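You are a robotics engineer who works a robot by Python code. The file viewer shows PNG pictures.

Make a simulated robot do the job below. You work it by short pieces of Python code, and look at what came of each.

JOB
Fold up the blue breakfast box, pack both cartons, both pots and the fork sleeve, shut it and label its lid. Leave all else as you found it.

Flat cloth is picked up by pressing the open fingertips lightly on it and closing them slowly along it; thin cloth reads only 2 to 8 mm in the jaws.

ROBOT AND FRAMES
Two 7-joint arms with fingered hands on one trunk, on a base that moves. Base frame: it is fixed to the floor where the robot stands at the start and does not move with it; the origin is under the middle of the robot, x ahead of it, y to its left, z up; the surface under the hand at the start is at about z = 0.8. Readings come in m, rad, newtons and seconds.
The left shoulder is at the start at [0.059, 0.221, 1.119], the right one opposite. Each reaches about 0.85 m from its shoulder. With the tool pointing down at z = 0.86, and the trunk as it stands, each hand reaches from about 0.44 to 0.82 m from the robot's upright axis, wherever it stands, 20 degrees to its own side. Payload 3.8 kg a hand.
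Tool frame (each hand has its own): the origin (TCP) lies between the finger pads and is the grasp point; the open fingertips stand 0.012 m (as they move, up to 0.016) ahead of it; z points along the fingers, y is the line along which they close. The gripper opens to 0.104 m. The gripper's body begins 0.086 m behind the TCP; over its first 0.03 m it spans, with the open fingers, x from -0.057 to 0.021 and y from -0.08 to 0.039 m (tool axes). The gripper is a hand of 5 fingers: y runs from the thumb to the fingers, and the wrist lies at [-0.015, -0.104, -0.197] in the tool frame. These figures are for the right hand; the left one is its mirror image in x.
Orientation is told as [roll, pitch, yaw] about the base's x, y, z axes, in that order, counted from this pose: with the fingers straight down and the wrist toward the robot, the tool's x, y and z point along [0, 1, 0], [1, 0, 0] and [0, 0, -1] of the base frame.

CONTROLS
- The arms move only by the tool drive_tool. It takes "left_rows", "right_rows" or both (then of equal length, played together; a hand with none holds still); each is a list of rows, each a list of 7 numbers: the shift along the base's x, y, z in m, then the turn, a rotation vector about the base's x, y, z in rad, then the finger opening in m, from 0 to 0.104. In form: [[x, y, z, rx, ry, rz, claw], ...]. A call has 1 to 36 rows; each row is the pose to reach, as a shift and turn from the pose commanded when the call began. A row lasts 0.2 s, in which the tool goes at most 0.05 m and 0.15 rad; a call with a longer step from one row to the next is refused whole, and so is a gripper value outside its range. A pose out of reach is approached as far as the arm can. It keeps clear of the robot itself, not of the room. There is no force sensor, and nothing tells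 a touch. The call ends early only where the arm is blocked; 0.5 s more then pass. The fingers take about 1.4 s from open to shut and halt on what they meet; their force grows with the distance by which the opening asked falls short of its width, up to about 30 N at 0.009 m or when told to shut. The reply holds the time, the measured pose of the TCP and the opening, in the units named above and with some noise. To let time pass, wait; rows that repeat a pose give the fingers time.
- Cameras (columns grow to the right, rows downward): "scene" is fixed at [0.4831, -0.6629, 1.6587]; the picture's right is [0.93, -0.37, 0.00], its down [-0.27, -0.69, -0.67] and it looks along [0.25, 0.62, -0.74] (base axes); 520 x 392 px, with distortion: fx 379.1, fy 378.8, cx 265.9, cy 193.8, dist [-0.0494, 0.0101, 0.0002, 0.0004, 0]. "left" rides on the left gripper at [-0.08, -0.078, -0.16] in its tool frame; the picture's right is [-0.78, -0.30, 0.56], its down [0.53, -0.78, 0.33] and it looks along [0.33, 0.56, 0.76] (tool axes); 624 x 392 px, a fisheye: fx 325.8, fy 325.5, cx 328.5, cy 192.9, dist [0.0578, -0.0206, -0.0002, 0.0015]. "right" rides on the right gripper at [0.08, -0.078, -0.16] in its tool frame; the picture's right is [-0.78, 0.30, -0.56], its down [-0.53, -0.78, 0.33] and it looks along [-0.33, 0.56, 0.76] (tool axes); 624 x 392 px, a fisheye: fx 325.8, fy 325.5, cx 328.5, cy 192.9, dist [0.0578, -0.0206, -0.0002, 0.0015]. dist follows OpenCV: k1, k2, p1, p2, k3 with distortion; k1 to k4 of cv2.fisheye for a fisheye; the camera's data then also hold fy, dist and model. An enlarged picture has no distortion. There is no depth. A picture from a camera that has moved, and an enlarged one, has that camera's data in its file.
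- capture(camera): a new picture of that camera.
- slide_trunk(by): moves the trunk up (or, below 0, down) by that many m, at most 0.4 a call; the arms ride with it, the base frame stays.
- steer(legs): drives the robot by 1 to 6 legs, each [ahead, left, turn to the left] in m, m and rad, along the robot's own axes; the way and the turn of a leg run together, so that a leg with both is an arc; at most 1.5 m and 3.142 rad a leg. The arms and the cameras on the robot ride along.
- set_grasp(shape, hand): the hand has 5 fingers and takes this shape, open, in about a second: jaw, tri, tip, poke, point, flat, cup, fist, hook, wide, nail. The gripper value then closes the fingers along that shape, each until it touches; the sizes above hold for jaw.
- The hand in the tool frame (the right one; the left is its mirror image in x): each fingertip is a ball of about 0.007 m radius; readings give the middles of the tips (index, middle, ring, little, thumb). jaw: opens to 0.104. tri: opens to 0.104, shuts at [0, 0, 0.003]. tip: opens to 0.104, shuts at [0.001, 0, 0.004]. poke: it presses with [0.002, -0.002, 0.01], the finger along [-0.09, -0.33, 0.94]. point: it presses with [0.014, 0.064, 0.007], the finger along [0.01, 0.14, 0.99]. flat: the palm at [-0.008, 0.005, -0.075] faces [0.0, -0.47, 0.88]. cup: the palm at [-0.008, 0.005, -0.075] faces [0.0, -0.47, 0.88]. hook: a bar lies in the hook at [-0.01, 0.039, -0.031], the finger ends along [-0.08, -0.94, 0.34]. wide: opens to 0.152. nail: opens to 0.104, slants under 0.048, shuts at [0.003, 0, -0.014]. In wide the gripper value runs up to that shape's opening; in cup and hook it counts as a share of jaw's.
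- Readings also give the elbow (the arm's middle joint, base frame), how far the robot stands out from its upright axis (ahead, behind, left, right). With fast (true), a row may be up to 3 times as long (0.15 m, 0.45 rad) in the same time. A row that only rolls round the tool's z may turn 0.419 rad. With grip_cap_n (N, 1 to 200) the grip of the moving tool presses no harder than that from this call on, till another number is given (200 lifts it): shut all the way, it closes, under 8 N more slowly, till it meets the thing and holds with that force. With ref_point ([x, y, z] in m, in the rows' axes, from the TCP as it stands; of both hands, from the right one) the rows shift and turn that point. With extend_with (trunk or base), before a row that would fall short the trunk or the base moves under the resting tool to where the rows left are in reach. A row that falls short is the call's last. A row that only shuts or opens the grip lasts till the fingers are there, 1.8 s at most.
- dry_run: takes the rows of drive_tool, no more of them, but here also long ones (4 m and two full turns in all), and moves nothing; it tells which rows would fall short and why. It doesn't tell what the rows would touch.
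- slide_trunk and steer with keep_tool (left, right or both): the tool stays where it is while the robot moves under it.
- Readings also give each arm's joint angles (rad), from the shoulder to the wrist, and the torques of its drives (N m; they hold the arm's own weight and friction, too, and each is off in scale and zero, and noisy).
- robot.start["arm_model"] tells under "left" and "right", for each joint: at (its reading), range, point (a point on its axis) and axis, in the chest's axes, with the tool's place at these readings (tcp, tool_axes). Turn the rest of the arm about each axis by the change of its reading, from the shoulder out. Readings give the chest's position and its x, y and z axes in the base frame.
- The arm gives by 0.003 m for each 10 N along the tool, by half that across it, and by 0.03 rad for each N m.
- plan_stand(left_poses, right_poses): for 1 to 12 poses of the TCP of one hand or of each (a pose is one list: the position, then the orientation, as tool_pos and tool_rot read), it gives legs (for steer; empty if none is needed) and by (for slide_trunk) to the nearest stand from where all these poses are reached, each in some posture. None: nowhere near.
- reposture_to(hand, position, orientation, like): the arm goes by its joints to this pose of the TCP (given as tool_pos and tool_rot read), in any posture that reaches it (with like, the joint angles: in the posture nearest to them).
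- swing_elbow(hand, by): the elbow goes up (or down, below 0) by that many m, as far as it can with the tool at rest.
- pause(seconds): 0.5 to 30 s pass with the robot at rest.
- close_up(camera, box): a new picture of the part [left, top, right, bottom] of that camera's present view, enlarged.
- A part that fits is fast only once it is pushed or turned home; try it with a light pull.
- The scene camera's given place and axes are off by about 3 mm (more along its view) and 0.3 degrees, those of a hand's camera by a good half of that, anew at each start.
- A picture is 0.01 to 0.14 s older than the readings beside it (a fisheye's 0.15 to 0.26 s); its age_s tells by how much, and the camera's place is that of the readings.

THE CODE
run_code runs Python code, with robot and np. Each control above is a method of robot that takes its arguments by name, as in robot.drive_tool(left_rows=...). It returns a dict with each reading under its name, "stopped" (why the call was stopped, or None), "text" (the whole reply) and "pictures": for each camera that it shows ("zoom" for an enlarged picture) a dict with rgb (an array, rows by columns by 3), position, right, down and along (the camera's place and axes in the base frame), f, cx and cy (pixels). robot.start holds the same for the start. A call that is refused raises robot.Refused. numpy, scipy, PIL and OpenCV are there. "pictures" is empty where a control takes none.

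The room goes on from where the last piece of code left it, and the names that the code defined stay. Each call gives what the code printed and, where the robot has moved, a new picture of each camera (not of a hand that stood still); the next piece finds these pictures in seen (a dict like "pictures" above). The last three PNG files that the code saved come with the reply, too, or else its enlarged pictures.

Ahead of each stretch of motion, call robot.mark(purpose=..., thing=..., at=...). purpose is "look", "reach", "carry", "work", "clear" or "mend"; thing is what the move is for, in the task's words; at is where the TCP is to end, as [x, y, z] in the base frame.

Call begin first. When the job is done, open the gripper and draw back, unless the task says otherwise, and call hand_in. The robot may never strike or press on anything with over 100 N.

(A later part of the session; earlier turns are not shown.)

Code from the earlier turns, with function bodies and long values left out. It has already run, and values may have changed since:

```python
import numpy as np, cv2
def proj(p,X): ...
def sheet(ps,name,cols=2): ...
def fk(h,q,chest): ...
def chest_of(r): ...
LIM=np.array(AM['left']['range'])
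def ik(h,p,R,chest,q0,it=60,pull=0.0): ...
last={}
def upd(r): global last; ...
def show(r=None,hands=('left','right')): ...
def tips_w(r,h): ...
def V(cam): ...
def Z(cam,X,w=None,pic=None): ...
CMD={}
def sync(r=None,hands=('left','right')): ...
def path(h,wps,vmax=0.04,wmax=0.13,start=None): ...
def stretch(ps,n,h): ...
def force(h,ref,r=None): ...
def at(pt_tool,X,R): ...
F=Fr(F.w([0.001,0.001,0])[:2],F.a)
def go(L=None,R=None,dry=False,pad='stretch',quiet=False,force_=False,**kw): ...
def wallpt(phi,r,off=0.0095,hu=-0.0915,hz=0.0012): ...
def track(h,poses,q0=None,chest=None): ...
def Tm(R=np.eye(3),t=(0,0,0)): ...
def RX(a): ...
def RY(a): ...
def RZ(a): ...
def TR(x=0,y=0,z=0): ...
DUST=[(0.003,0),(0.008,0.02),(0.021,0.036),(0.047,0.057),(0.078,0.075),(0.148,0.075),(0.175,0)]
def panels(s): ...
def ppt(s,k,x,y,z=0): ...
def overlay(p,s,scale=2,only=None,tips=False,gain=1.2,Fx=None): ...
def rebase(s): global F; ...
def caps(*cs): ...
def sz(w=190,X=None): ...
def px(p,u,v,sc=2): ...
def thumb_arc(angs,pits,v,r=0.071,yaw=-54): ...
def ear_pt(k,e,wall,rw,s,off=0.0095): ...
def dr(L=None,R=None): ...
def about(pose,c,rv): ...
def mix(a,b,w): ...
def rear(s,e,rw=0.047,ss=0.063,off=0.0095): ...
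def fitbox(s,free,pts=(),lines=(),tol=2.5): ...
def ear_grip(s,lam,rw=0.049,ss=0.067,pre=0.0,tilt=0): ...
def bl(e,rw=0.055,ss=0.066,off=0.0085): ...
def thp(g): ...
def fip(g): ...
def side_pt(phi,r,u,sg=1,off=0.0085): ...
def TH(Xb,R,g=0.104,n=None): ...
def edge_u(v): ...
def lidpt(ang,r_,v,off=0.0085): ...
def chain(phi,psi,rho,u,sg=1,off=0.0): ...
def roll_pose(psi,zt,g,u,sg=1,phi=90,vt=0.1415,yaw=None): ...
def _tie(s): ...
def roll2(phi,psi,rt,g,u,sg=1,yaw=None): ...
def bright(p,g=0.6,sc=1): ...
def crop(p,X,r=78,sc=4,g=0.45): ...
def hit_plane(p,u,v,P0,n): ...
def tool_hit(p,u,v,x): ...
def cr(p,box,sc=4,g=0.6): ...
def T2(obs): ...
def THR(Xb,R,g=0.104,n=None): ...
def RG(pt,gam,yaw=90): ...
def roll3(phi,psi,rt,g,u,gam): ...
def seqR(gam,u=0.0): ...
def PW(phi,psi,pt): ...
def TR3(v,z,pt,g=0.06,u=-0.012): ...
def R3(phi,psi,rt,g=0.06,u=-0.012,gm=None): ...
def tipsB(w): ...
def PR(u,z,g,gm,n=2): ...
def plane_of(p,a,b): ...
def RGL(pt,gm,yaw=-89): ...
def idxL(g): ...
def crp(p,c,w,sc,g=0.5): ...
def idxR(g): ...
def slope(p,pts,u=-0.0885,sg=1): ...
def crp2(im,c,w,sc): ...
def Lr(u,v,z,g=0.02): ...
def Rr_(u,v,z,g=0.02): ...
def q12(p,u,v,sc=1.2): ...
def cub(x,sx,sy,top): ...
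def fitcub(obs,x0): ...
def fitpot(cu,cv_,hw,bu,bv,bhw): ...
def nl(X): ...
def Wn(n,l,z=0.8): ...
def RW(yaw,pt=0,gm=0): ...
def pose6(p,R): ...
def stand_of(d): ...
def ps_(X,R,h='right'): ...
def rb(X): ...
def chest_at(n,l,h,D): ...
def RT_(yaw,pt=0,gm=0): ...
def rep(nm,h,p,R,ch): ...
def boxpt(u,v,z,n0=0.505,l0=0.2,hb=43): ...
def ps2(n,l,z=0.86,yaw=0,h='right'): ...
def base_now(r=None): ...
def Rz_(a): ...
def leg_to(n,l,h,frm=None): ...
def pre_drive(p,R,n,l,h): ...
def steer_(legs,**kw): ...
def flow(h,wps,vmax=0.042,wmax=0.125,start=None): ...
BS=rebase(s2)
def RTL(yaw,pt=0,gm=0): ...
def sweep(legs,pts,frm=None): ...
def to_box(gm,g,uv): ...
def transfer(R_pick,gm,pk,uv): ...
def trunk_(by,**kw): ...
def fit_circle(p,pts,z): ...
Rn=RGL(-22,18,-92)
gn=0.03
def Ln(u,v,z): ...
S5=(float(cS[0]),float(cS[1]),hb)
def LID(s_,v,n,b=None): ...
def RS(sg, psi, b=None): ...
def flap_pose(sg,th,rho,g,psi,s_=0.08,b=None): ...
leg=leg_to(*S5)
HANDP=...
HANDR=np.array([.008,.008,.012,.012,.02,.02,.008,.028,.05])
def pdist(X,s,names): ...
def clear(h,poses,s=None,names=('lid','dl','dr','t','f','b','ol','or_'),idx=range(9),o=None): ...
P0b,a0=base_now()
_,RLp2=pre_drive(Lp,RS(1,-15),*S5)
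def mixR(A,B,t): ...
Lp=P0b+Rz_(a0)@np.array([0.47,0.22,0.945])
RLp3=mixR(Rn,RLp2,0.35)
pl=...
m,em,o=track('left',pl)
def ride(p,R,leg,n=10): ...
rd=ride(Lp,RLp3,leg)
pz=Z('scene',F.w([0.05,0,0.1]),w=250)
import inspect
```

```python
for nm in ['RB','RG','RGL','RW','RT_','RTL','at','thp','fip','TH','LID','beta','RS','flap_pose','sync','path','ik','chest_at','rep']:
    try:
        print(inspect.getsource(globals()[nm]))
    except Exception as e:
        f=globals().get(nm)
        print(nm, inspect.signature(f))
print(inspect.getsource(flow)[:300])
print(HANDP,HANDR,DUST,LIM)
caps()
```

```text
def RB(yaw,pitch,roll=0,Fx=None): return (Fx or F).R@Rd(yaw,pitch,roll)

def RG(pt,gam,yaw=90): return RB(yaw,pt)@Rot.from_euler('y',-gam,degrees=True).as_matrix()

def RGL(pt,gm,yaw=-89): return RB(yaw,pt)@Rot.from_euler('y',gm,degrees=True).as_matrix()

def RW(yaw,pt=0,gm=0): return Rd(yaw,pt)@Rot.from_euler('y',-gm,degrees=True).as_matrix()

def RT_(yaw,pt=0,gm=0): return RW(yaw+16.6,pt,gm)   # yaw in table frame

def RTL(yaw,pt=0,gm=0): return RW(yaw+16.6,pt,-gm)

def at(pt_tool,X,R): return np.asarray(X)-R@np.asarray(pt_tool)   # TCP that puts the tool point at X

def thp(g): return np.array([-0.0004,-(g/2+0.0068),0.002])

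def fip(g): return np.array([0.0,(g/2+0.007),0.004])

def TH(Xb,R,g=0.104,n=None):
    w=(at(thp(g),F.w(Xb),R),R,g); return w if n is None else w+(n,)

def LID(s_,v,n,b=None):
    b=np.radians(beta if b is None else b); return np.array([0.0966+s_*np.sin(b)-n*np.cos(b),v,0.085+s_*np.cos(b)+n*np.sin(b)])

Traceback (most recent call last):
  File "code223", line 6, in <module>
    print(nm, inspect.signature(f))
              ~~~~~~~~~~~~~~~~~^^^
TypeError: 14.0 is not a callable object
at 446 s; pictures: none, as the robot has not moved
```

```python
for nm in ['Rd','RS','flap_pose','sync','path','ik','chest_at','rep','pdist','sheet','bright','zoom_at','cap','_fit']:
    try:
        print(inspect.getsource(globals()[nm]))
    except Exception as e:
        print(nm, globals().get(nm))
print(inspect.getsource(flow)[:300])
print(HANDP,HANDR,DUST,LIM)
caps()
```

```text
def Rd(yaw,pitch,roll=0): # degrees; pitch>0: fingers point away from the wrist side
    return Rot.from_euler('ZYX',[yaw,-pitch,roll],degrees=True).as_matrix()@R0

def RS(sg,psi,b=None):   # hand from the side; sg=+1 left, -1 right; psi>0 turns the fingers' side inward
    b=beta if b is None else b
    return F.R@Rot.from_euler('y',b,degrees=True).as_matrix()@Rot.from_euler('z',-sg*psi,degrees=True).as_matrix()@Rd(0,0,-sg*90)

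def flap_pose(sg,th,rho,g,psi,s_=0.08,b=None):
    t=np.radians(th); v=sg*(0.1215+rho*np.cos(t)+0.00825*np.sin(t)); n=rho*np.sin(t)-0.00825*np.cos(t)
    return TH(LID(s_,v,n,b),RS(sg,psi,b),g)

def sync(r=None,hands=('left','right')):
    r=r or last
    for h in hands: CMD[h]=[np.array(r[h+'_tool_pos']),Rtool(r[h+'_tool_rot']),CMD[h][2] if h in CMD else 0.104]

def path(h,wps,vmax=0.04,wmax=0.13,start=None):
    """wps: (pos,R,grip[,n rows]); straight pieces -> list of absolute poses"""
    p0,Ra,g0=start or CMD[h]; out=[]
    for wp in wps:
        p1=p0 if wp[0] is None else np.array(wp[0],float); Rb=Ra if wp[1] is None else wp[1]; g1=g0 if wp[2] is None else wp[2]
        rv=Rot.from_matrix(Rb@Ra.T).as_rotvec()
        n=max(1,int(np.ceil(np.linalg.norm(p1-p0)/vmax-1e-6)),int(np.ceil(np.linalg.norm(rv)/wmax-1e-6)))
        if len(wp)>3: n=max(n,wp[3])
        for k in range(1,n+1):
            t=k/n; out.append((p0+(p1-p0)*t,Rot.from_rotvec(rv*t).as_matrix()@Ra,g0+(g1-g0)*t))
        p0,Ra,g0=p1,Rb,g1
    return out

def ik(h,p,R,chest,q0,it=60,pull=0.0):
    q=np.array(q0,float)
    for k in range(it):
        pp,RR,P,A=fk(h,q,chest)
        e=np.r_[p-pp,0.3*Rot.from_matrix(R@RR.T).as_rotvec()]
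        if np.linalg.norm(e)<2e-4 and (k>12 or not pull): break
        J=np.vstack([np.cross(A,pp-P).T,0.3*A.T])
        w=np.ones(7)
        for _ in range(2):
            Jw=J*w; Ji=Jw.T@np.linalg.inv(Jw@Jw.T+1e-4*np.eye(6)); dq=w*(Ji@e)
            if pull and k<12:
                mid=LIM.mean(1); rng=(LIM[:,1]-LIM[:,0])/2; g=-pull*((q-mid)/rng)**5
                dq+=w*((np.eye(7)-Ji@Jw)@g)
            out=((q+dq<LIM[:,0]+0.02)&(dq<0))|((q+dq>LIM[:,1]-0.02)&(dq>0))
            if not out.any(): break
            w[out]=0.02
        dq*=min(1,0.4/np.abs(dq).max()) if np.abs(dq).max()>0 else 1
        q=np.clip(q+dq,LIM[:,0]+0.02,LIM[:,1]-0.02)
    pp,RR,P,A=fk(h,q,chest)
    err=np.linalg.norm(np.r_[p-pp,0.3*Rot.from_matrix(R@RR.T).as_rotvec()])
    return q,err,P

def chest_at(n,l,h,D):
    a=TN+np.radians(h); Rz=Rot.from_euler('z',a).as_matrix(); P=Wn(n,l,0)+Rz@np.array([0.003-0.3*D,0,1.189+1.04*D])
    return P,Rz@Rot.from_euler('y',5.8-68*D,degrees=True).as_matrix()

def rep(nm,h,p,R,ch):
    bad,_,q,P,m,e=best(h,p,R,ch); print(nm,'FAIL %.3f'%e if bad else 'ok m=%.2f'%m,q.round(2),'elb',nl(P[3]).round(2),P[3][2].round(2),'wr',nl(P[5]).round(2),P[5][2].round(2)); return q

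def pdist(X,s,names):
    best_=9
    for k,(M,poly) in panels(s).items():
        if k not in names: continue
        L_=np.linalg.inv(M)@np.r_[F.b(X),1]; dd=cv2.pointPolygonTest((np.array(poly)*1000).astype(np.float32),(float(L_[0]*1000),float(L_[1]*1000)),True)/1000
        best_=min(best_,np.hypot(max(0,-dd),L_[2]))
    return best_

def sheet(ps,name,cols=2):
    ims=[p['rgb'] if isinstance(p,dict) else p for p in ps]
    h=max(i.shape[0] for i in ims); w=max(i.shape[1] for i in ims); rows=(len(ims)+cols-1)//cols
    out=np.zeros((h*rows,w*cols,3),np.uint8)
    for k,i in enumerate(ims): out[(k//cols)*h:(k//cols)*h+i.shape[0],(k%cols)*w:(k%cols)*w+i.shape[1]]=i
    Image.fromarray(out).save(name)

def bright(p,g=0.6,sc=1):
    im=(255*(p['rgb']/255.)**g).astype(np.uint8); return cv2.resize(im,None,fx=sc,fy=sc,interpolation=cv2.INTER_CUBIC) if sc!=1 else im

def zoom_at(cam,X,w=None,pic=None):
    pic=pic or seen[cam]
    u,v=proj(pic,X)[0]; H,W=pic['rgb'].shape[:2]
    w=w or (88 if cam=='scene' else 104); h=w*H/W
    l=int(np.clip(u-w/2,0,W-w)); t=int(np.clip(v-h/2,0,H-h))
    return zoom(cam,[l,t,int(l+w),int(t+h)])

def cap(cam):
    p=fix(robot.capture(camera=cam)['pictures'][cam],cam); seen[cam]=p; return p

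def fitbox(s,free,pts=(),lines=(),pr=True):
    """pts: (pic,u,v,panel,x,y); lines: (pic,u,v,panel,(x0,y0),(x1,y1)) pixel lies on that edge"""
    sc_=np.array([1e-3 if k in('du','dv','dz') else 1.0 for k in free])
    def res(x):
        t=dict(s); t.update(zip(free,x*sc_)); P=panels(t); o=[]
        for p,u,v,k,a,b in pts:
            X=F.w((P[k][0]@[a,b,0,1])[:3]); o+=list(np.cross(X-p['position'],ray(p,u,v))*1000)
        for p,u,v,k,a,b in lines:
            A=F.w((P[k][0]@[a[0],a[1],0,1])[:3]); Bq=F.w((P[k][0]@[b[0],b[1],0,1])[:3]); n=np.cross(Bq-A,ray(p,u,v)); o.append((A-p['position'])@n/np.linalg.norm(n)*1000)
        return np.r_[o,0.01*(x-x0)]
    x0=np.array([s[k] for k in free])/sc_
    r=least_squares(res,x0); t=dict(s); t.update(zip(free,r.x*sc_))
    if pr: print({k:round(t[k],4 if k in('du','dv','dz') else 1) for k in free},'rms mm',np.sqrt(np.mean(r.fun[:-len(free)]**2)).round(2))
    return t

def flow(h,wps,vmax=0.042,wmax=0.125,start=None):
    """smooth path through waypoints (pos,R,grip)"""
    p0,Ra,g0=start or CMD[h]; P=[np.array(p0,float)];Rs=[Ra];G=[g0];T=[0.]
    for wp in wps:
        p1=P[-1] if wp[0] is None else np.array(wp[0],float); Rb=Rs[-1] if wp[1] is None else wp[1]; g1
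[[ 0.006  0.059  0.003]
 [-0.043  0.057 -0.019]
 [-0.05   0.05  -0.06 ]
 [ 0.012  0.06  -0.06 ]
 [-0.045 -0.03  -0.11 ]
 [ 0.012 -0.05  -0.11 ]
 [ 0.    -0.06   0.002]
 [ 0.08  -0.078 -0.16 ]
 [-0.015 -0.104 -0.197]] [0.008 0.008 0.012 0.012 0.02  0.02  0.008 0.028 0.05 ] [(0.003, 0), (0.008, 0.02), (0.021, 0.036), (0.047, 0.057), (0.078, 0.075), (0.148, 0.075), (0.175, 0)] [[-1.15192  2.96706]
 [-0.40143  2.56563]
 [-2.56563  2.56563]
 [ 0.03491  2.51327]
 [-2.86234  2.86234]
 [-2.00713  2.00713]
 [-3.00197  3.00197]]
at 446 s; pictures: none, as the robot has not moved
```

```python
caps()
zs=Z('scene',F.w([0.02,0,0.08]),w=200)
sheet([overlay(V('left'),BS,scale=2)],'a.png',cols=1)
sheet([bright(V('scene'),0.8,2)],'b.png',cols=1)
sheet([bright(zs,0.8,2)],'c.png',cols=1)
show()
```

```text
t 445.7 stopped None base [0.1285, -0.2914, -0.097] chest [0.127, -0.2929, 1.1906] [0.9904, -0.0951, -0.1007]
left B [-0.0115  0.226   0.2662] ypr [-26.   -6.  -17.5] gap 0.049 jaw q [0.972, 1.084, -0.51, 1.927, 1.557, -1.47, 0.312] elb [0.344 0.16  1.111] tau [8.29, 2.93, 7.46, 0.87, 0.08, 0.63, -0.23]
right B [-0.4906 -0.6122  0.1081] ypr [27.2 18.7  0.7] gap 0.0352 jaw q [1.534, 2.559, -2.042, 1.271, 2.786, -1.524, -2.108] elb [-0.097 -0.675  1.204] tau [-10.92, 1.21, 6.74, -1.61, 0.63, -0.47, 0.0]
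at 446 s; pictures: a.png, b.png, c.png
```

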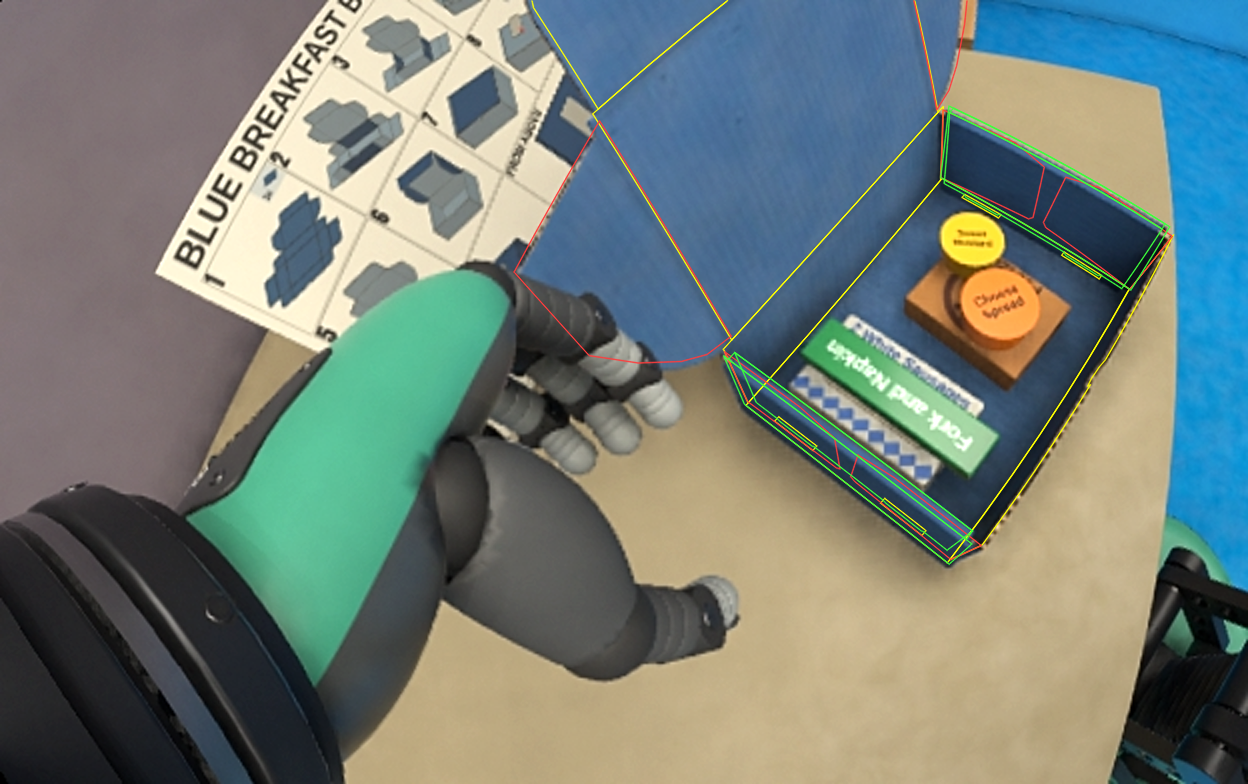

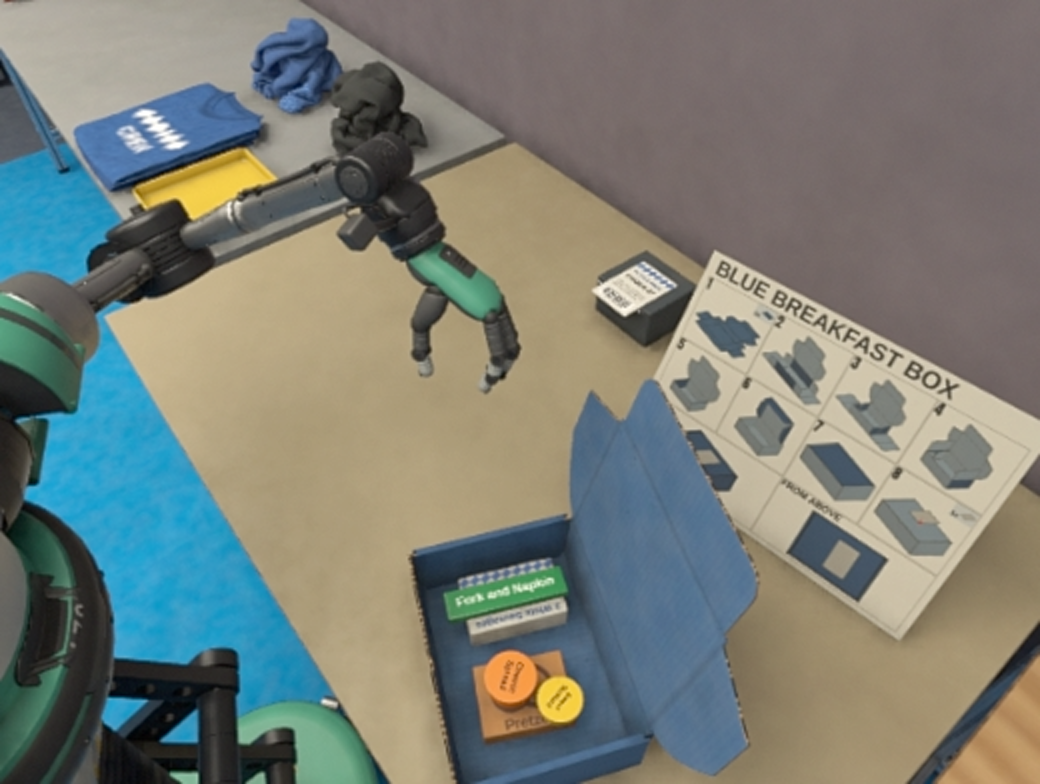

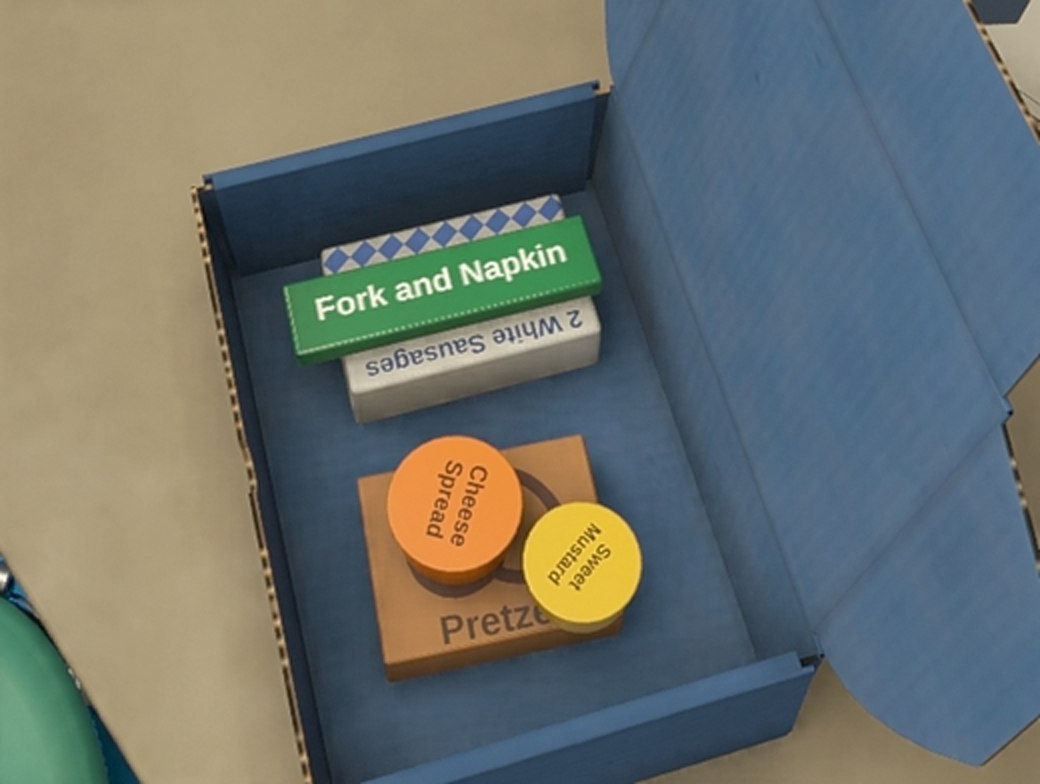

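```python
ch=chest_of(last)
PT=np.array([0.014,0.063,0.0])
Rn=RG(-25,-6,0)
like=[0.25,0.5,-0.3,2.22,0.45,-1.45,0.65]
p0=F.w([-0.13,-0.17,0.20]); R0_=RG(0,-6,10)
q,e,P=ik('right',p0,R0_,ch,like,pull=0.3); print(q.round(2),e,F.b(P[3]).round(2),F.b(P[5]).round(2))
q_r0=q
for yw in (0,10):
  Rn=RG(-25,-6,yw)
  wps=[(at(PT,F.w([0.0,0.06,0.135]),Rn),Rn,0.104),(at(PT,F.w([0.01,0.112,0.08]),Rn),Rn,0.104),(at(PT,F.w([0.01,0.1165,0.03]),Rn),Rn,0.104),(at(PT,F.w([0.01,0.09,0.03]),Rn),Rn,0.104)]
  pp=flow('right',wps,start=(p0,R0_,0.104))
  m,em,o=track('right',pp,q0=q_r0); print(yw,len(pp),m,em,o[-2][0].round(2),F.b(o[-2][2][3]).round(2),F.b(o[-2][2][5]).round(2))
# wall-top hold
for pt in (0,-8):
  for gm in (0,-10):
    Rh=RG(pt,gm,0); ph=at([-0.0025,0.059,0.004],F.w([0.072,-0.130,0.092]),Rh)
    q,e,P=ik('right',ph,Rh,ch,o[-1][0],pull=0.05); print('hold',pt,gm,q.round(2),round(e,4),F.b(ph+Rh@thp(0.104)).round(3),clear('right',[(ph,Rh,0.104)],names=('lid','dr','t')))
# left to the flap
pre=flap_pose(1,0,0.055,0.05,-15)
print(F.b(pre[0]))
pl=flow('left',[(F.w([0.05,0.30,0.22]),mixR(CMD['left'][1],pre[1],0.6),0.05),(pre[0]+F.R@[0.015,0.055,0],pre[1],0.05),pre])
m,em,o=track('left',pl); print(len(pl),m,em,o[-1][0].round(2)); print(clear('left',pl,o=o))
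```

```text
[ 0.44  1.04 -0.22  2.49  1.01 -1.59  0.82] 0.043746441226392846 [-0.35 -0.47  0.25] [-0.18 -0.23  0.4 ]
0 10 0.020000000000000018 0.015001176176462367 [ 1.3   0.21 -1.47  1.57  1.02 -1.47  1.42] [-0.16 -0.25  0.28] [-0.06  0.07  0.28]
10 10 0.020000000000000018 0.013151506090707466 [ 1.28  0.23 -1.44  1.56  1.04 -1.44  1.2 ] [-0.16 -0.26  0.28] [-0.05  0.06  0.28]
hold 0 0 [ 1.32  0.93 -1.48  2.1   0.67 -1.29  1.29] 0.0 [-0.046 -0.128  0.094] 18(0)
hold 0 -10 [ 1.23  1.03 -1.4   2.12  0.72 -1.11  1.3 ] 0.0 [-0.046 -0.128  0.094] 18(0)
hold -8 0 [ 1.35  0.88 -1.43  2.01  0.88 -1.35  1.18] 0.0 [-0.044 -0.128  0.11 ] 18(0)
hold -8 -10 [ 1.27  0.98 -1.35  2.03  0.93 -1.19  1.18] 0.0 [-0.044 -0.128  0.111] 18(0)
[0.15316369 0.1866623  0.15293393]
14 0.6139091972929134 4.669753890560994e-08 [ 0.46  0.58 -0.26  1.44  1.7  -0.62  0.63]
118(0) 118(0) 117(0) 115(0) 111(0) 107(0) 103(0) 98(0) 90(0) 84(6) 60(6) 42(6) 22(6) -2(6)
at 446 s; pictures: none, as the robot has not moved
```

```python
qn=np.array(last['right_joint angles'])
for pB,yw,pt in (([-0.15,-0.36,0.20],10,5),([-0.10,-0.28,0.20],10,0),([-0.06,-0.18,0.20],10,0),([-0.04,-0.10,0.20],10,0)):
    p0=F.w(pB); R0_=RG(pt,-6,yw)
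    q,e,P=ik('right',p0,R0_,ch,[1.0,0.9,-1.0,2.2,0.8,-1.4,1.1],pull=0.3); print(pB,q.round(2),round(e,4),F.b(P[3]).round(2),F.b(P[5]).round(2))
    tr=np.array([F.b(fk('right',qn+(q-qn)*t,ch)[0]) for t in np.linspace(0,1,9)]); print(tr.round(2).tolist())
    Rn=RG(-25,-6,0)
    wps=[(at(PT,F.w([0.015,0.05,0.145]),Rn),Rn,0.104),(at(PT,F.w([0.01,0.112,0.08]),Rn),Rn,0.104),(at(PT,F.w([0.01,0.1165,0.03]),Rn),Rn,0.104),(at(PT,F.w([0.01,0.09,0.03]),Rn),Rn,0.104)]
    pp=flow('right',wps,start=(p0,R0_,0.104))
    m,em,o=track('right',pp,q0=q); print('  ',len(pp),round(m,2),round(em,4),[round(x[0][3],2) for x in o],[round(x[0][5],2) for x in o])
```

```text
[-0.15, -0.36, 0.2] [ 1.17  2.3  -1.26  2.49  1.8  -0.53  0.03] 0.0 [-0.58 -0.46  0.48] [-0.26 -0.42  0.38]
[[-0.49, -0.61, 0.11], [-0.45, -0.61, 0.11], [-0.4, -0.6, 0.12], [-0.36, -0.58, 0.13], [-0.31, -0.56, 0.14], [-0.26, -0.53, 0.15], [-0.21, -0.49, 0.16], [-0.18, -0.43, 0.18], [-0.15, -0.36, 0.2]]
   16 0.02 0.0103 [np.float64(2.49), np.float64(2.49), np.float64(2.49), np.float64(2.46), np.float64(2.38), np.float64(2.3), np.float64(2.21), np.float64(2.11), np.float64(2.02), np.float64(1.92), np.float64(1.82), np.float64(1.74), np.float64(1.67), np.float64(1.62), np.float64(1.57), np.float64(1.64)] [np.float64(-0.61), np.float64(-0.78), np.float64(-1.01), np.float64(-1.28), np.float64(-1.49), np.float64(-1.6), np.float64(-1.65), np.float64(-1.67), np.float64(-1.67), np.float64(-1.66), np.float64(-1.64), np.float64(-1.61), np.float64(-1.54), np.float64(-1.48), np.float64(-1.4), np.float64(-1.39)]
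[-0.1, -0.28, 0.2] [ 0.9   1.93 -0.85  2.48  1.42 -0.76  0.65] 0.0 [-0.47 -0.5   0.46] [-0.2  -0.33  0.39]
[[-0.49, -0.61, 0.11], [-0.44, -0.61, 0.12], [-0.39, -0.6, 0.13], [-0.33, -0.58, 0.14], [-0.27, -0.55, 0.15], [-0.21, -0.51, 0.16], [-0.16, -0.45, 0.17], [-0.12, -0.37, 0.18], [-0.1, -0.28, 0.2]]
   13 0.05 0.0 [np.float64(2.46), np.float64(2.41), np.float64(2.34), np.float64(2.25), np.float64(2.15), np.float64(2.05), np.float64(1.95), np.float64(1.84), np.float64(1.75), np.float64(1.68), np.float64(1.62), np.float64(1.57), np.float64(1.64)] [np.float64(-1.04), np.float64(-1.35), np.float64(-1.55), np.float64(-1.64), np.float64(-1.68), np.float64(-1.69), np.float64(-1.69), np.float64(-1.67), np.float64(-1.63), np.float64(-1.57), np.float64(-1.5), np.float64(-1.42), np.float64(-1.4)]
[-0.06, -0.18, 0.2] [ 1.    1.34 -0.85  2.43  1.08 -1.24  0.95] 0.0 [-0.35 -0.5   0.35] [-0.16 -0.23  0.39]
[[-0.49, -0.61, 0.11], [-0.42, -0.6, 0.12], [-0.36, -0.57, 0.12], [-0.3, -0.54, 0.12], [-0.24, -0.5, 0.12], [-0.18, -0.44, 0.12], [-0.12, -0.37, 0.13], [-0.08, -0.28, 0.15], [-0.06, -0.18, 0.2]]
   10 0.17 0.0 [np.float64(2.34), np.float64(2.24), np.float64(2.12), np.float64(2.0), np.float64(1.87), np.float64(1.76), np.float64(1.68), np.float64(1.62), np.float64(1.57), np.float64(1.64)] [np.float64(-1.46), np.float64(-1.59), np.float64(-1.64), np.float64(-1.66), np.float64(-1.66), np.float64(-1.63), np.float64(-1.57), np.float64(-1.5), np.float64(-1.42), np.float64(-1.4)]
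[-0.04, -0.1, 0.2] [ 1.19  0.99 -1.05  2.32  0.93 -1.43  1.1 ] 0.0 [-0.26 -0.45  0.32] [-0.14 -0.15  0.39]
[[-0.49, -0.61, 0.11], [-0.42, -0.59, 0.11], [-0.35, -0.56, 0.11], [-0.28, -0.52, 0.1], [-0.22, -0.47, 0.1], [-0.15, -0.41, 0.1], [-0.1, -0.32, 0.11], [-0.06, -0.21, 0.14], [-0.04, -0.1, 0.2]]
   8 0.31 0.0 [np.float64(2.2), np.float64(2.07), np.float64(1.92), np.float64(1.78), np.float64(1.7), np.float64(1.62), np.float64(1.57), np.float64(1.64)] [np.float64(-1.56), np.float64(-1.62), np.float64(-1.64), np.float64(-1.64), np.float64(-1.57), np.float64(-1.5), np.float64(-1.42), np.float64(-1.4)]
at 446 s; pictures: none, as the robot has not moved
```

```python
p0=F.w([-0.07,-0.21,0.22]); R0_=RG(-3,-6,8)
q,e,P=ik('right',p0,R0_,ch,[1.0,1.4,-0.9,2.3,1.0,-1.3,1.0],pull=0.3); print(q.round(2),e)
print(np.array([F.b(fk('right',qn+(q-qn)*t,ch)[0]) for t in np.linspace(0,1,9)]).round(2).tolist())
robot.mark(purpose='reach',thing='sausage carton',at=p0.tolist())
P6=pose6(p0,R0_)
r=upd(robot.reposture_to(hand='right',position=P6[:3],orientation=P6[3:],like=q.tolist()))
print(r['text'][:200]); CMD['right']=[p0,R0_,CMD['right'][2]]
r=upd(robot.set_grasp(shape='point',hand='right'))
show(r); print(r['right_fingertips'],r['right_finger_gap'])
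```

```text
[ 1.07  1.45 -0.84  2.42  1.25 -1.25  0.89] 4.043614420327679e-07
[[-0.49, -0.61, 0.11], [-0.42, -0.6, 0.12], [-0.36, -0.57, 0.13], [-0.3, -0.54, 0.14], [-0.24, -0.5, 0.14], [-0.18, -0.45, 0.15], [-0.13, -0.38, 0.16], [-0.09, -0.3, 0.18], [-0.07, -0.21, 0.22]]
t: 449.3
left_tool_pos: [0.6106, -0.1186, 1.0667]
left_tool_rot: [-0.305, 0.104, -0.564]
left_finger_gap: 0.049
left_shape: jaw
left_fingertips: [[-0.0059, 0.032, 0.0045], [0.0109, 0.0323, 0.0049], [0
t 450.9 stopped None base [0.1285, -0.2914, -0.097] chest [0.1285, -0.292, 1.1873] [0.9902, -0.0951, -0.1024]
left B [-0.0124  0.226   0.2668] ypr [-25.9  -6.  -17.5] gap 0.049 jaw q [0.969, 1.075, -0.49, 1.927, 1.552, -1.485, 0.314] elb [0.346 0.161 1.107] tau [8.02, 2.55, 7.28, 0.84, 0.02, 0.71, -0.17]
right B [-0.0692 -0.2106  0.2202] ypr [ 7.7 -3.1  5.7] gap 0.0003 point q [1.145, 1.456, -0.897, 2.416, 1.26, -1.248, 0.897] elb [ 0.178 -0.809  1.172] tau [9.11, 2.43, 7.3, -0.58, -0.35, 0.34, -0.02]
[[0.0142, 0.0644, -0.0013], [-0.0101, -0.0081, -0.0519], [-0.0249, -0.0101, -0.0592], [-0.0366, -0.0114, -0.0625], [0.0161, 0.0394, -0.0245]] 0.0003
at 451 s; pictures: scene, right
```

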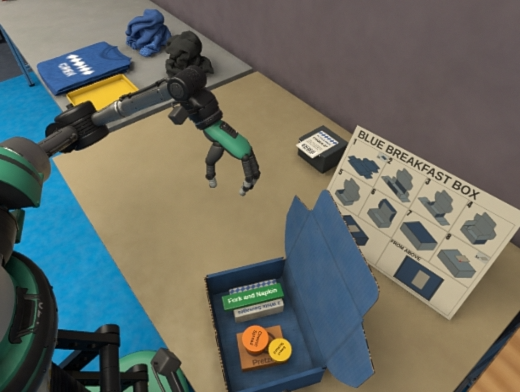

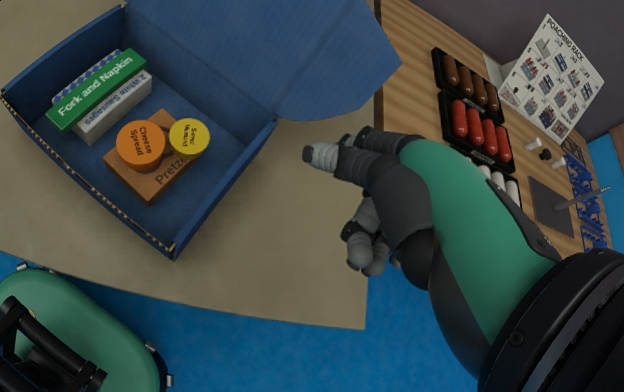

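```python
pr=V('right'); zr=Z('right',F.w([0.01,0.08,0.035]),w=170)
def draw(p,Xs,sc=2,g=0.7):
    im=bright(p,g,sc).copy()
    for Q in Xs:
        Q=np.array(Q); Q=np.vstack([np.linspace(Q[i],Q[(i+1)%len(Q)],8) for i in range(len(Q))]); uv=proj(p,F.w(Q))
        for i in range(len(uv)-1): cv2.line(im,tuple(np.round(((uv[i]+.5)*sc-.5)*16).astype(int)),tuple(np.round(((uv[i+1]+.5)*sc-.5)*16).astype(int)),(255,0,0),1,cv2.LINE_AA,4)
    return im
rc=lambda u0,u1,v0,v1,z:[(u0,v0,z),(u1,v0,z),(u1,v1,z),(u0,v1,z)]
S_=[rc(-0.048,0.067,0.038,0.109,0.035),rc(-0.068,0.072,0.058,0.093,0.046),rc(-0.089,0.089,0.1255,0.134,0.087)]
zl=Z('left',F.w([0.01,0.09,0.05]),w=190); zs=Z('scene',F.w([0.01,0.08,0.05]),w=130)
sheet([draw(zr,S_,1),draw(zl,S_,1),draw(zs,S_,1)],'a.png',cols=2)
PT=np.array([0.0142,0.0644,-0.0013])
for yw,pt,gm in ((25,-15,-9),(30,-12,-8),(45,-10,-6)):
    Rn=RG(pt,gm,yw); p=at(PT,F.w([0.01,0.1165,0.030]),Rn)
    pts={'idx30':PT-0.03*np.array([0.01,0.14,0.99]),'idx57':PT-0.057*np.array([0.01,0.14,0.99]),'thumb':[0.016,0.039,-0.0245],'th2':[0.016,0.01,-0.05],'pip':[-0.011,0.03,-0.03],'pip4':[-0.045,0.02,-0.04],'cam':[0.08,-0.078,-0.16]}
    print(yw,pt,gm,{k:F.b(p+Rn@np.array(v)).round(3).tolist() for k,v in pts.items()})
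```

```text
25 -15 -9 {'idx30': [0.015, 0.114, 0.059], 'idx57': [0.02, 0.111, 0.086], 'thumb': [-0.006, 0.107, 0.059], 'th2': [-0.024, 0.094, 0.091], 'pip': [-0.002, 0.078, 0.062], 'pip4': [0.005, 0.043, 0.069], 'cam': [-0.092, 0.113, 0.228]}
30 -12 -8 {'idx30': [0.014, 0.114, 0.06], 'idx57': [0.017, 0.111, 0.086], 'thumb': [-0.007, 0.105, 0.058], 'th2': [-0.025, 0.091, 0.089], 'pip': [-0.0, 0.077, 0.062], 'pip4': [0.01, 0.042, 0.069], 'cam': [-0.102, 0.101, 0.222]}
45 -10 -6 {'idx30': [0.013, 0.115, 0.06], 'idx57': [0.016, 0.113, 0.087], 'thumb': [-0.004, 0.101, 0.057], 'th2': [-0.02, 0.082, 0.087], 'pip': [0.009, 0.076, 0.061], 'pip4': [0.028, 0.045, 0.07], 'cam': [-0.103, 0.072, 0.217]}
at 451 s; pictures: a.png
```

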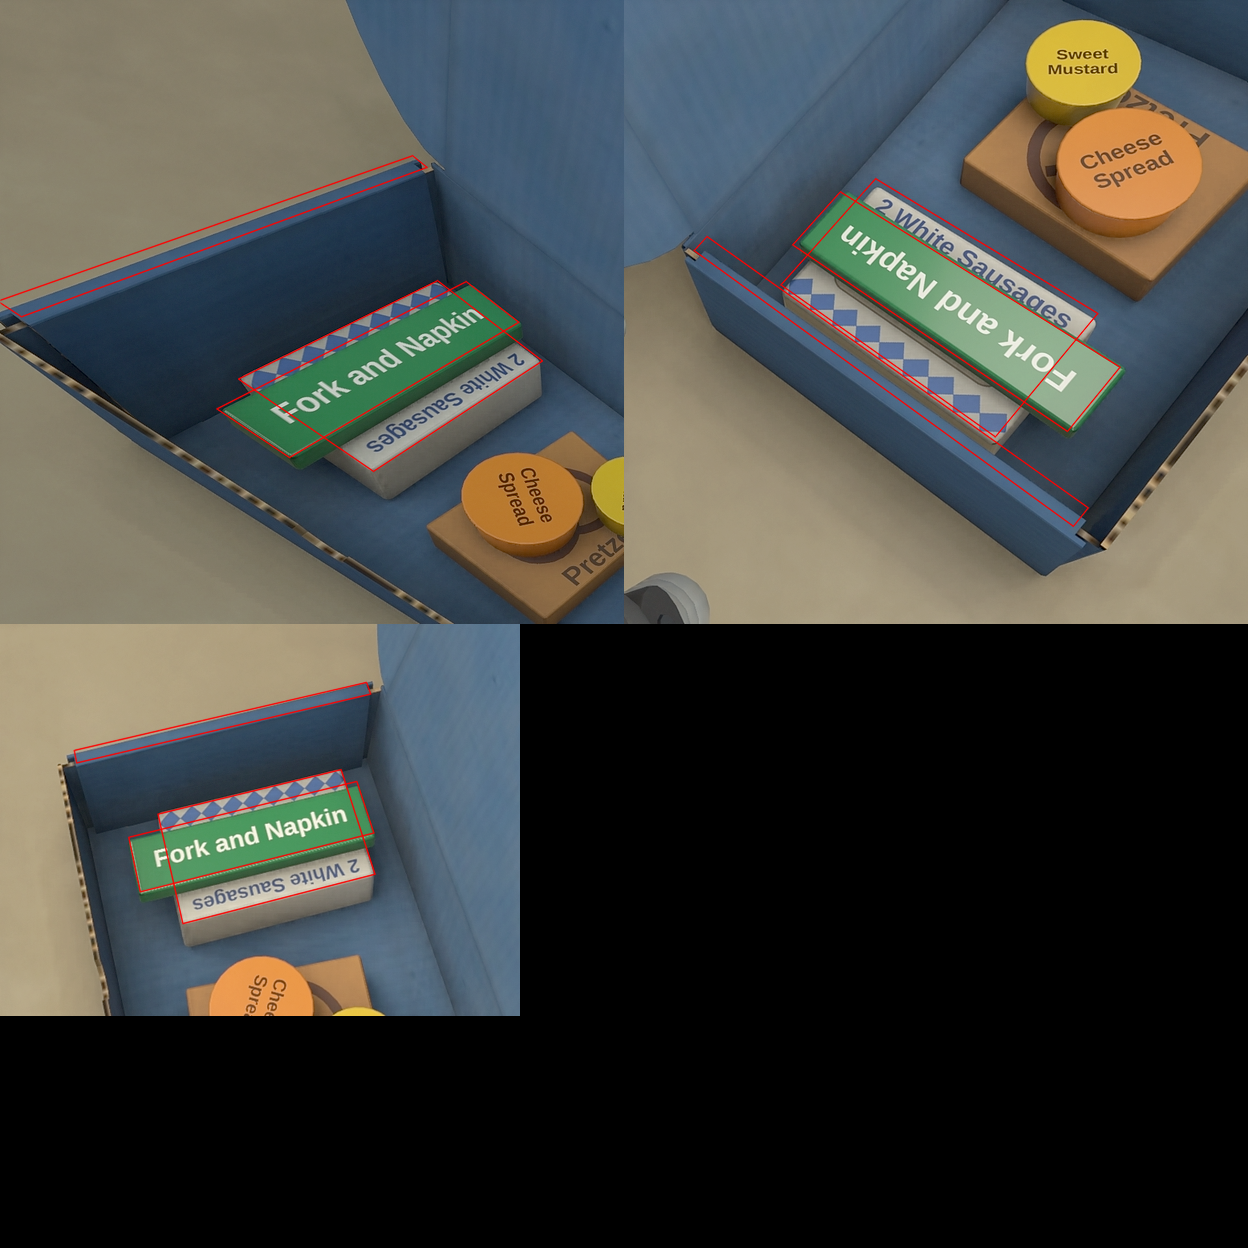

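```python
Rn=RG(-15,-9,25); CMD['right'][2]=0.104
pr_=flow('right',[(at(PT,F.w([0.008,0.03,0.165]),Rn),mixR(R0_,Rn,0.8),0.104),(at(PT,F.w([0.01,0.108,0.105]),Rn),Rn,0.104),(at(PT,F.w([0.01,0.1155,0.052]),Rn),Rn,0.104,2)])
pre=flap_pose(1,0,0.055,0.05,-15)
pl=flow('left',[(F.w([0.05,0.30,0.22]),mixR(CMD['left'][1],pre[1],0.6),0.05),(pre[0]+F.R@[0.018,0.055,0],pre[1],0.05)])
n=max(len(pl),len(pr_)); print(len(pl),len(pr_))
a=stretch(pl,n,'left'); b=stretch(pr_,n,'right')
camR=lambda p,R:p+R@np.array([0.08,-0.078,-0.16])
print([round(np.linalg.norm(x[0]-camR(y[0],y[1])),2) for x,y in zip(a,b)])
m,em,o=track('right',b); print(m,em,clear('right',b,idx=[3,4,5,7,8],o=o))
robot.mark(purpose='reach',thing='sausage carton',at=pr_[-1][0].tolist())
r=go(L=pl,R=pr_)
zl=Z('right',F.w([0.01,0.11,0.04]),w=130); zs=Z('scene',F.w([0.01,0.1,0.05]),w=100)
sheet([bright(zl,0.7),bright(zs,0.8)],'a.png')
```

```text
12 10
[np.float64(0.41), np.float64(0.4), np.float64(0.39), np.float64(0.37), np.float64(0.35), np.float64(0.34), np.float64(0.32), np.float64(0.3), np.float64(0.29), np.float64(0.29), np.float64(0.3), np.float64(0.31)]
0.13377925037531568 4.845089595839085e-08 128(3) 121(3) 114(3) 107(3) 101(3) 96(3) 91(3) 85(3) 79(3) 59(3) 39(3) 22(3)
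t 453.9 stopped None base [0.1285, -0.2914, -0.097] chest [0.1281, -0.2915, 1.1883] [0.9903, -0.0951, -0.1014]
left B [0.1705 0.2419 0.1537] ypr [ 15.6 -13.5 -86.1] gap 0.049 jaw q [0.581, 0.7, -0.37, 1.267, 2.004, -0.649, 0.433] elb [0.336 0.091 0.996] tau [9.1, 3.86, 5.64, 4.81, 0.37, 0.37, -0.19]
right B [-0.0418  0.0768  0.0659] ypr [ 25.1 -15.3   9. ] gap 0.0003 point q [1.126, 0.358, -1.292, 1.745, 0.873, -1.367, 0.932] elb [ 0.385 -0.616  1.046] tau [15.3, -0.55, 7.53, 3.29, -0.26, 0.34, -0.01]
  err left [-0.7  0.3  0.8] rot [0.2 0.  0.1] tipsB [[0.203, 0.2459, 0.1517], [0.1993, 0.2457, 0.1353], [0.1948, 0.2501, 0.1189], [0.1901, 0.2628, 0.1058], [0.1402, 0.2307, 0.1622]]
  err right [-0.4  0.5  0.6] rot [-0.1  0.3  0.1] tipsB [[0.0069, 0.1153, 0.0517], [-0.0273, 0.0633, 0.1198], [-0.0228, 0.0481, 0.1234], [-0.0161, 0.0369, 0.1263], [-0.0119, 0.104, 0.0855]]
Traceback (most recent call last):
  File "code230", line 12, in <module>
    zl=Z('right',F.w([0.01,0.11,0.04]),w=130); zs=Z('scene',F.w([0.01,0.1,0.05]),w=100)
  File "code14", line 10, in Z
    def Z(cam,X,w=None,pic=None): return fix(zoom_at(cam,X,w,pic or V(cam)),cam)
                                                                    ~^^^^^
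  File "code14", line 9, in V
    def V(cam): return fix(seen[cam],cam)
                       ~~~^^^^^^^^^^^^^^^
  File "code14", line 5, in fix
    q=dict(p); R=camR(p); c=CORR[cam]; pos=p['position']+R@c[:3]; Rn=R@Rot.from_rotvec(c[3:]).as_matrix()
                 ~~~~^^^
TypeError: <lambda>() missing 1 required positional argument: 'R'
at 454 s; pictures: scene, right, left
```

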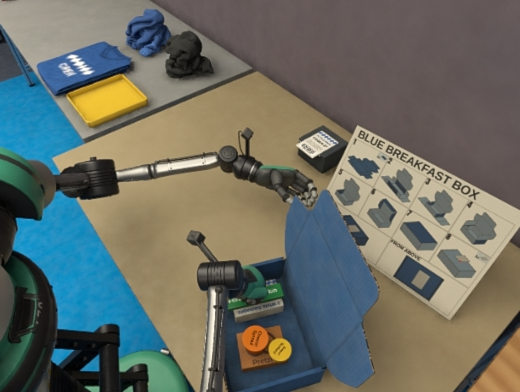

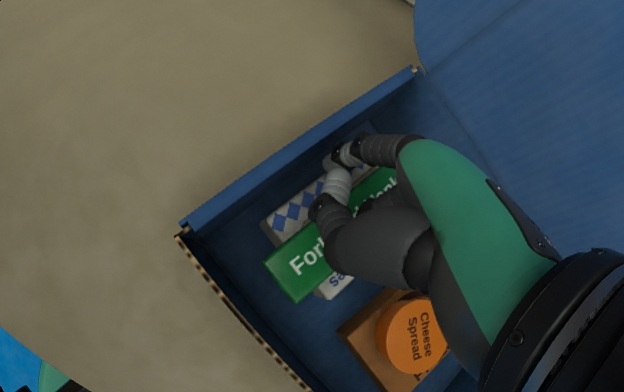

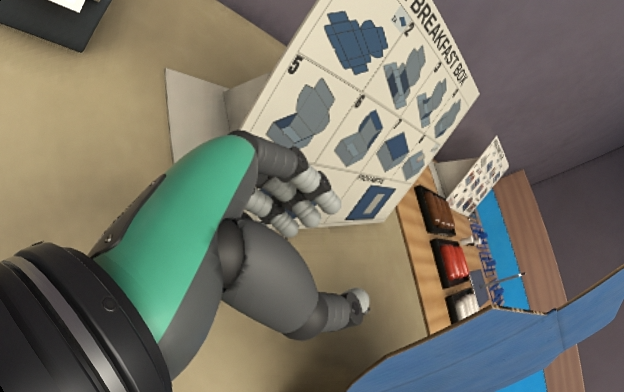

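```python
def camR(p): return np.array([p['right'],p['down'],p['along']],float).T
zl=Z('right',F.w([0.01,0.11,0.04]),w=150); zs=Z('scene',F.w([0.01,0.1,0.05]),w=100)
sheet([draw(zl,S_,1),bright(zs,0.8)],'a.png')
```

```text
at 454 s; pictures: a.png
```

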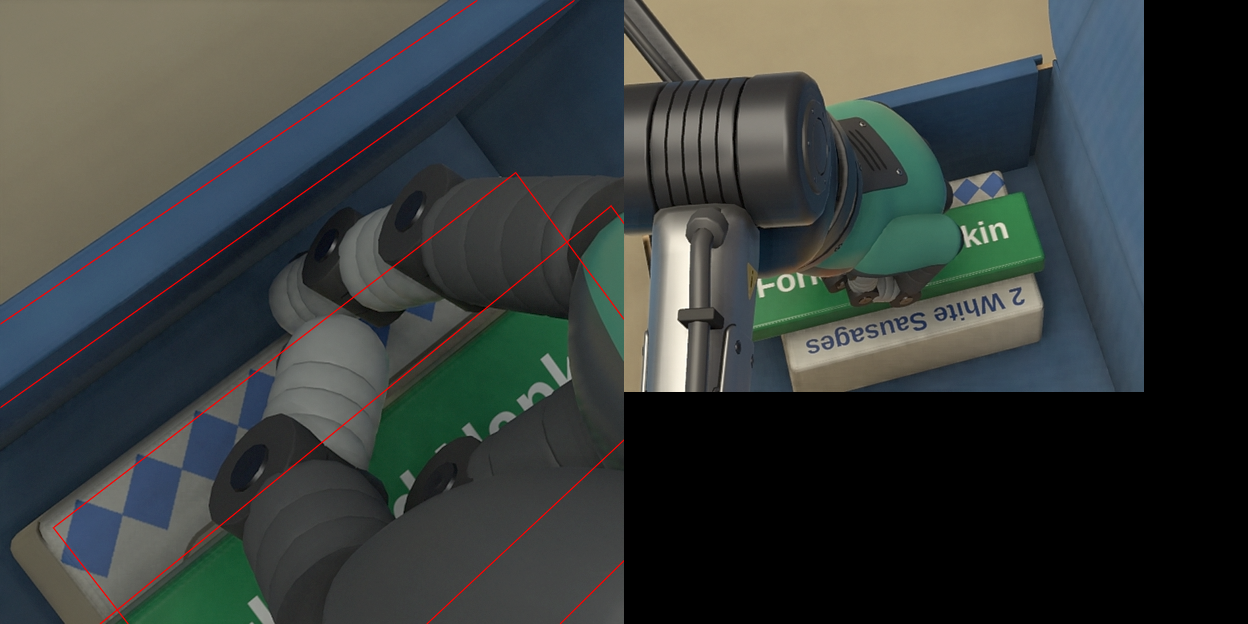

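```python
T_=lambda u,v,z,n=1:(at(PT,F.w([u,v,z]),Rn),Rn,0.104,n)
pr_=path('right',[T_(0.012,0.1185,0.041),T_(0.012,0.1185,0.028,2),T_(0.012,0.093,0.028,5),T_(0.012,0.093,0.028,1)])
robot.mark(purpose='work',thing='sausage carton',at=pr_[-1][0].tolist())
ref=last
r=go(R=pr_); print(force('right',ref))
zl=Z('right',F.w([0.01,0.08,0.04]),w=230); zs=Z('scene',F.w([0.01,0.05,0.05]),w=130)
sheet([draw(zl,S_,1),draw(zs,S_,1)],'a.png')
```

```text
t 456.1 stopped None base [0.1285, -0.2914, -0.097] chest [0.1275, -0.2914, 1.1902] [0.9904, -0.0952, -0.1006]
right B [-0.0381  0.0534  0.0408] ypr [ 25.2 -15.    8.9] gap 0.0961 point q [1.091, 0.429, -1.312, 1.756, 0.86, -1.297, 0.899] elb [ 0.37  -0.633  1.042] tau [15.22, -0.38, 7.08, 2.58, -0.23, -0.01, -0.08]
  err right [ 1.3 -0.4 -0.5] rot [-0.1 -0.   0.3] tipsB [[0.0109, 0.0905, 0.026], [-0.0239, 0.0399, 0.0947], [-0.0193, 0.0246, 0.0983], [-0.0125, 0.0135, 0.1013], [-0.0083, 0.0807, 0.0606]]
[0.4 1.1 0.5]
at 456 s; pictures: scene, right, a.png
```

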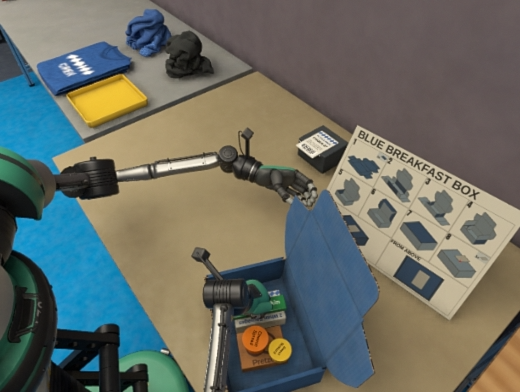

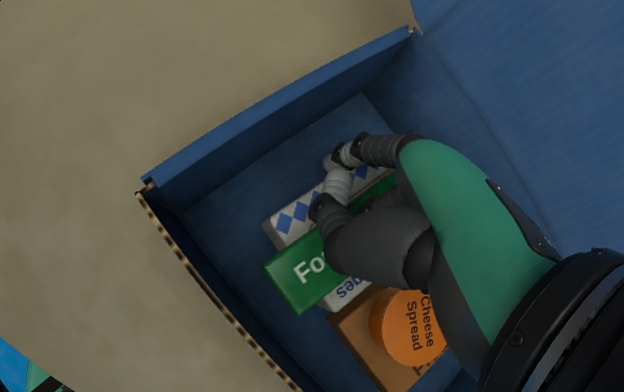

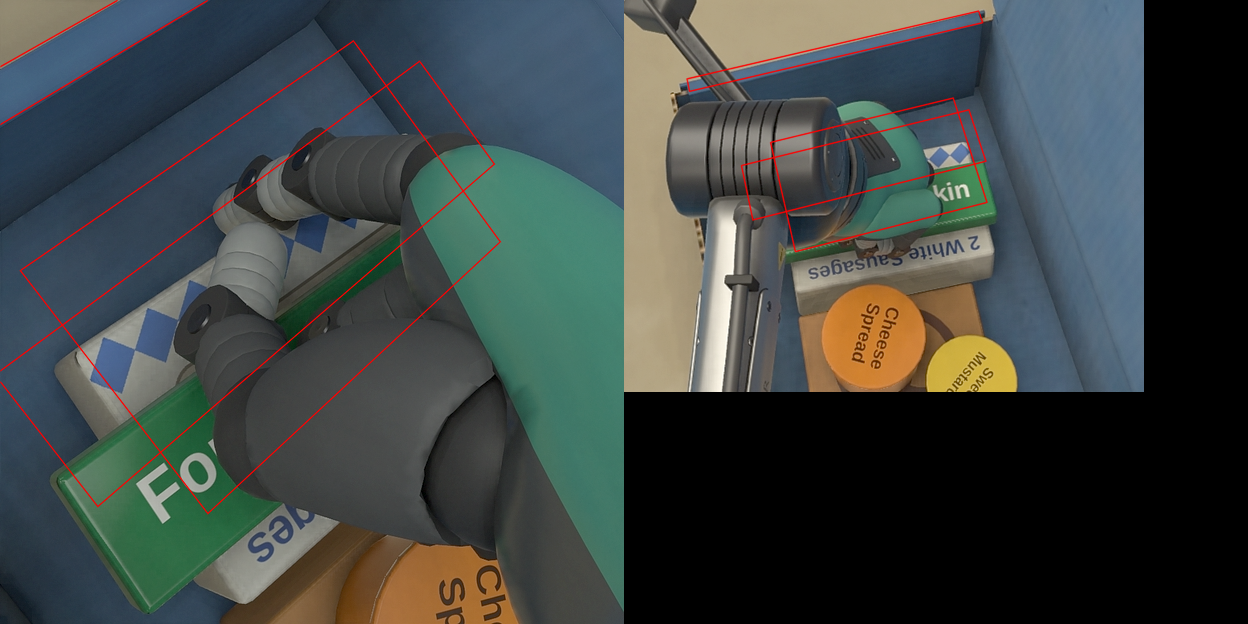

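```python
Rh=RG(0,-8,0); HP=np.array([-0.0025,0.059,0.0035])
hold_R=lambda z,u=0.078,v=-0.130:at(HP,F.w([u,v,z]),Rh)
pr_=flow('right',[T_(0.012,0.098,0.06),(at(PT,F.w([0.02,0.06,0.125]),RG(-10,-9,20)),RG(-10,-9,20),0.104),(hold_R(0.135,0.065,-0.09),RG(-2,-8,5),0.104),(hold_R(0.122,0.07),Rh,0.104)])
m,em,o=track('right',pr_); print(len(pr_),m,em,clear('right',pr_,idx=[0,3,4,5,7,8],o=o))
robot.mark(purpose='reach',thing='box (hold its right wall)',at=pr_[-1][0].tolist())
r=go(R=pr_)
r=upd(robot.set_grasp(shape='jaw',hand='right')); show(r,('right',)); print(F.b(tips_w(r,'right')).round(4))
caps('right','scene')
S2=[rc(-0.089,0.089,-0.1255,-0.134,0.087)]
zl=Z('right',F.w([0.0,-0.13,0.087]),w=330); zs=Z('scene',F.w([0.0,-0.12,0.08]),w=130)
sheet([draw(zl,S2,1),draw(zs,S2,1)],'a.png')
```

```text
7 0.360028189166941 2.2347117138618235e-08 37(0) 53(0) 77(3) 64(0) 46(0) 35(0) 27(0)
t 458.2 stopped None base [0.1285, -0.2914, -0.097] chest [0.1277, -0.2913, 1.1906] [0.9904, -0.0951, -0.1004]
right B [ 0.0127 -0.1263  0.1239] ypr [-0.1  0.1  8.2] gap 0.0961 point q [1.04, 0.977, -1.101, 2.147, 0.726, -1.281, 1.178] elb [ 0.279 -0.757  1.089] tau [13.85, 1.46, 7.73, 1.96, -0.33, 0.32, -0.02]
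  err right [ 1.7  1.7 -1.9] rot [ 0.2 -0.1 -0.1] tipsB [[0.0749, -0.1121, 0.1258], [0.0056, -0.1439, 0.178], [0.0023, -0.1596, 0.1811], [0.0028, -0.1725, 0.1845], [0.0448, -0.114, 0.1529]]
t 459.1 stopped None base [0.1285, -0.2914, -0.097] chest [0.1274, -0.2918, 1.1906] [0.9904, -0.0951, -0.1002]
right B [ 0.0127 -0.1268  0.1235] ypr [ 0.  -0.1  8.2] gap 0.0962 jaw q [1.04, 0.977, -1.103, 2.145, 0.726, -1.281, 1.176] elb [ 0.279 -0.757  1.089] tau [13.05, 1.72, 7.9, 2.17, -0.52, 0.33, -0.05]
[[ 0.0711 -0.1206  0.1223]
 [ 0.0676 -0.1367  0.1171]
 [ 0.0673 -0.1535  0.1188]
 [ 0.0619 -0.171   0.1319]
 [-0.0437 -0.1262  0.1209]]
at 462 s; pictures: scene, right, a.png
```

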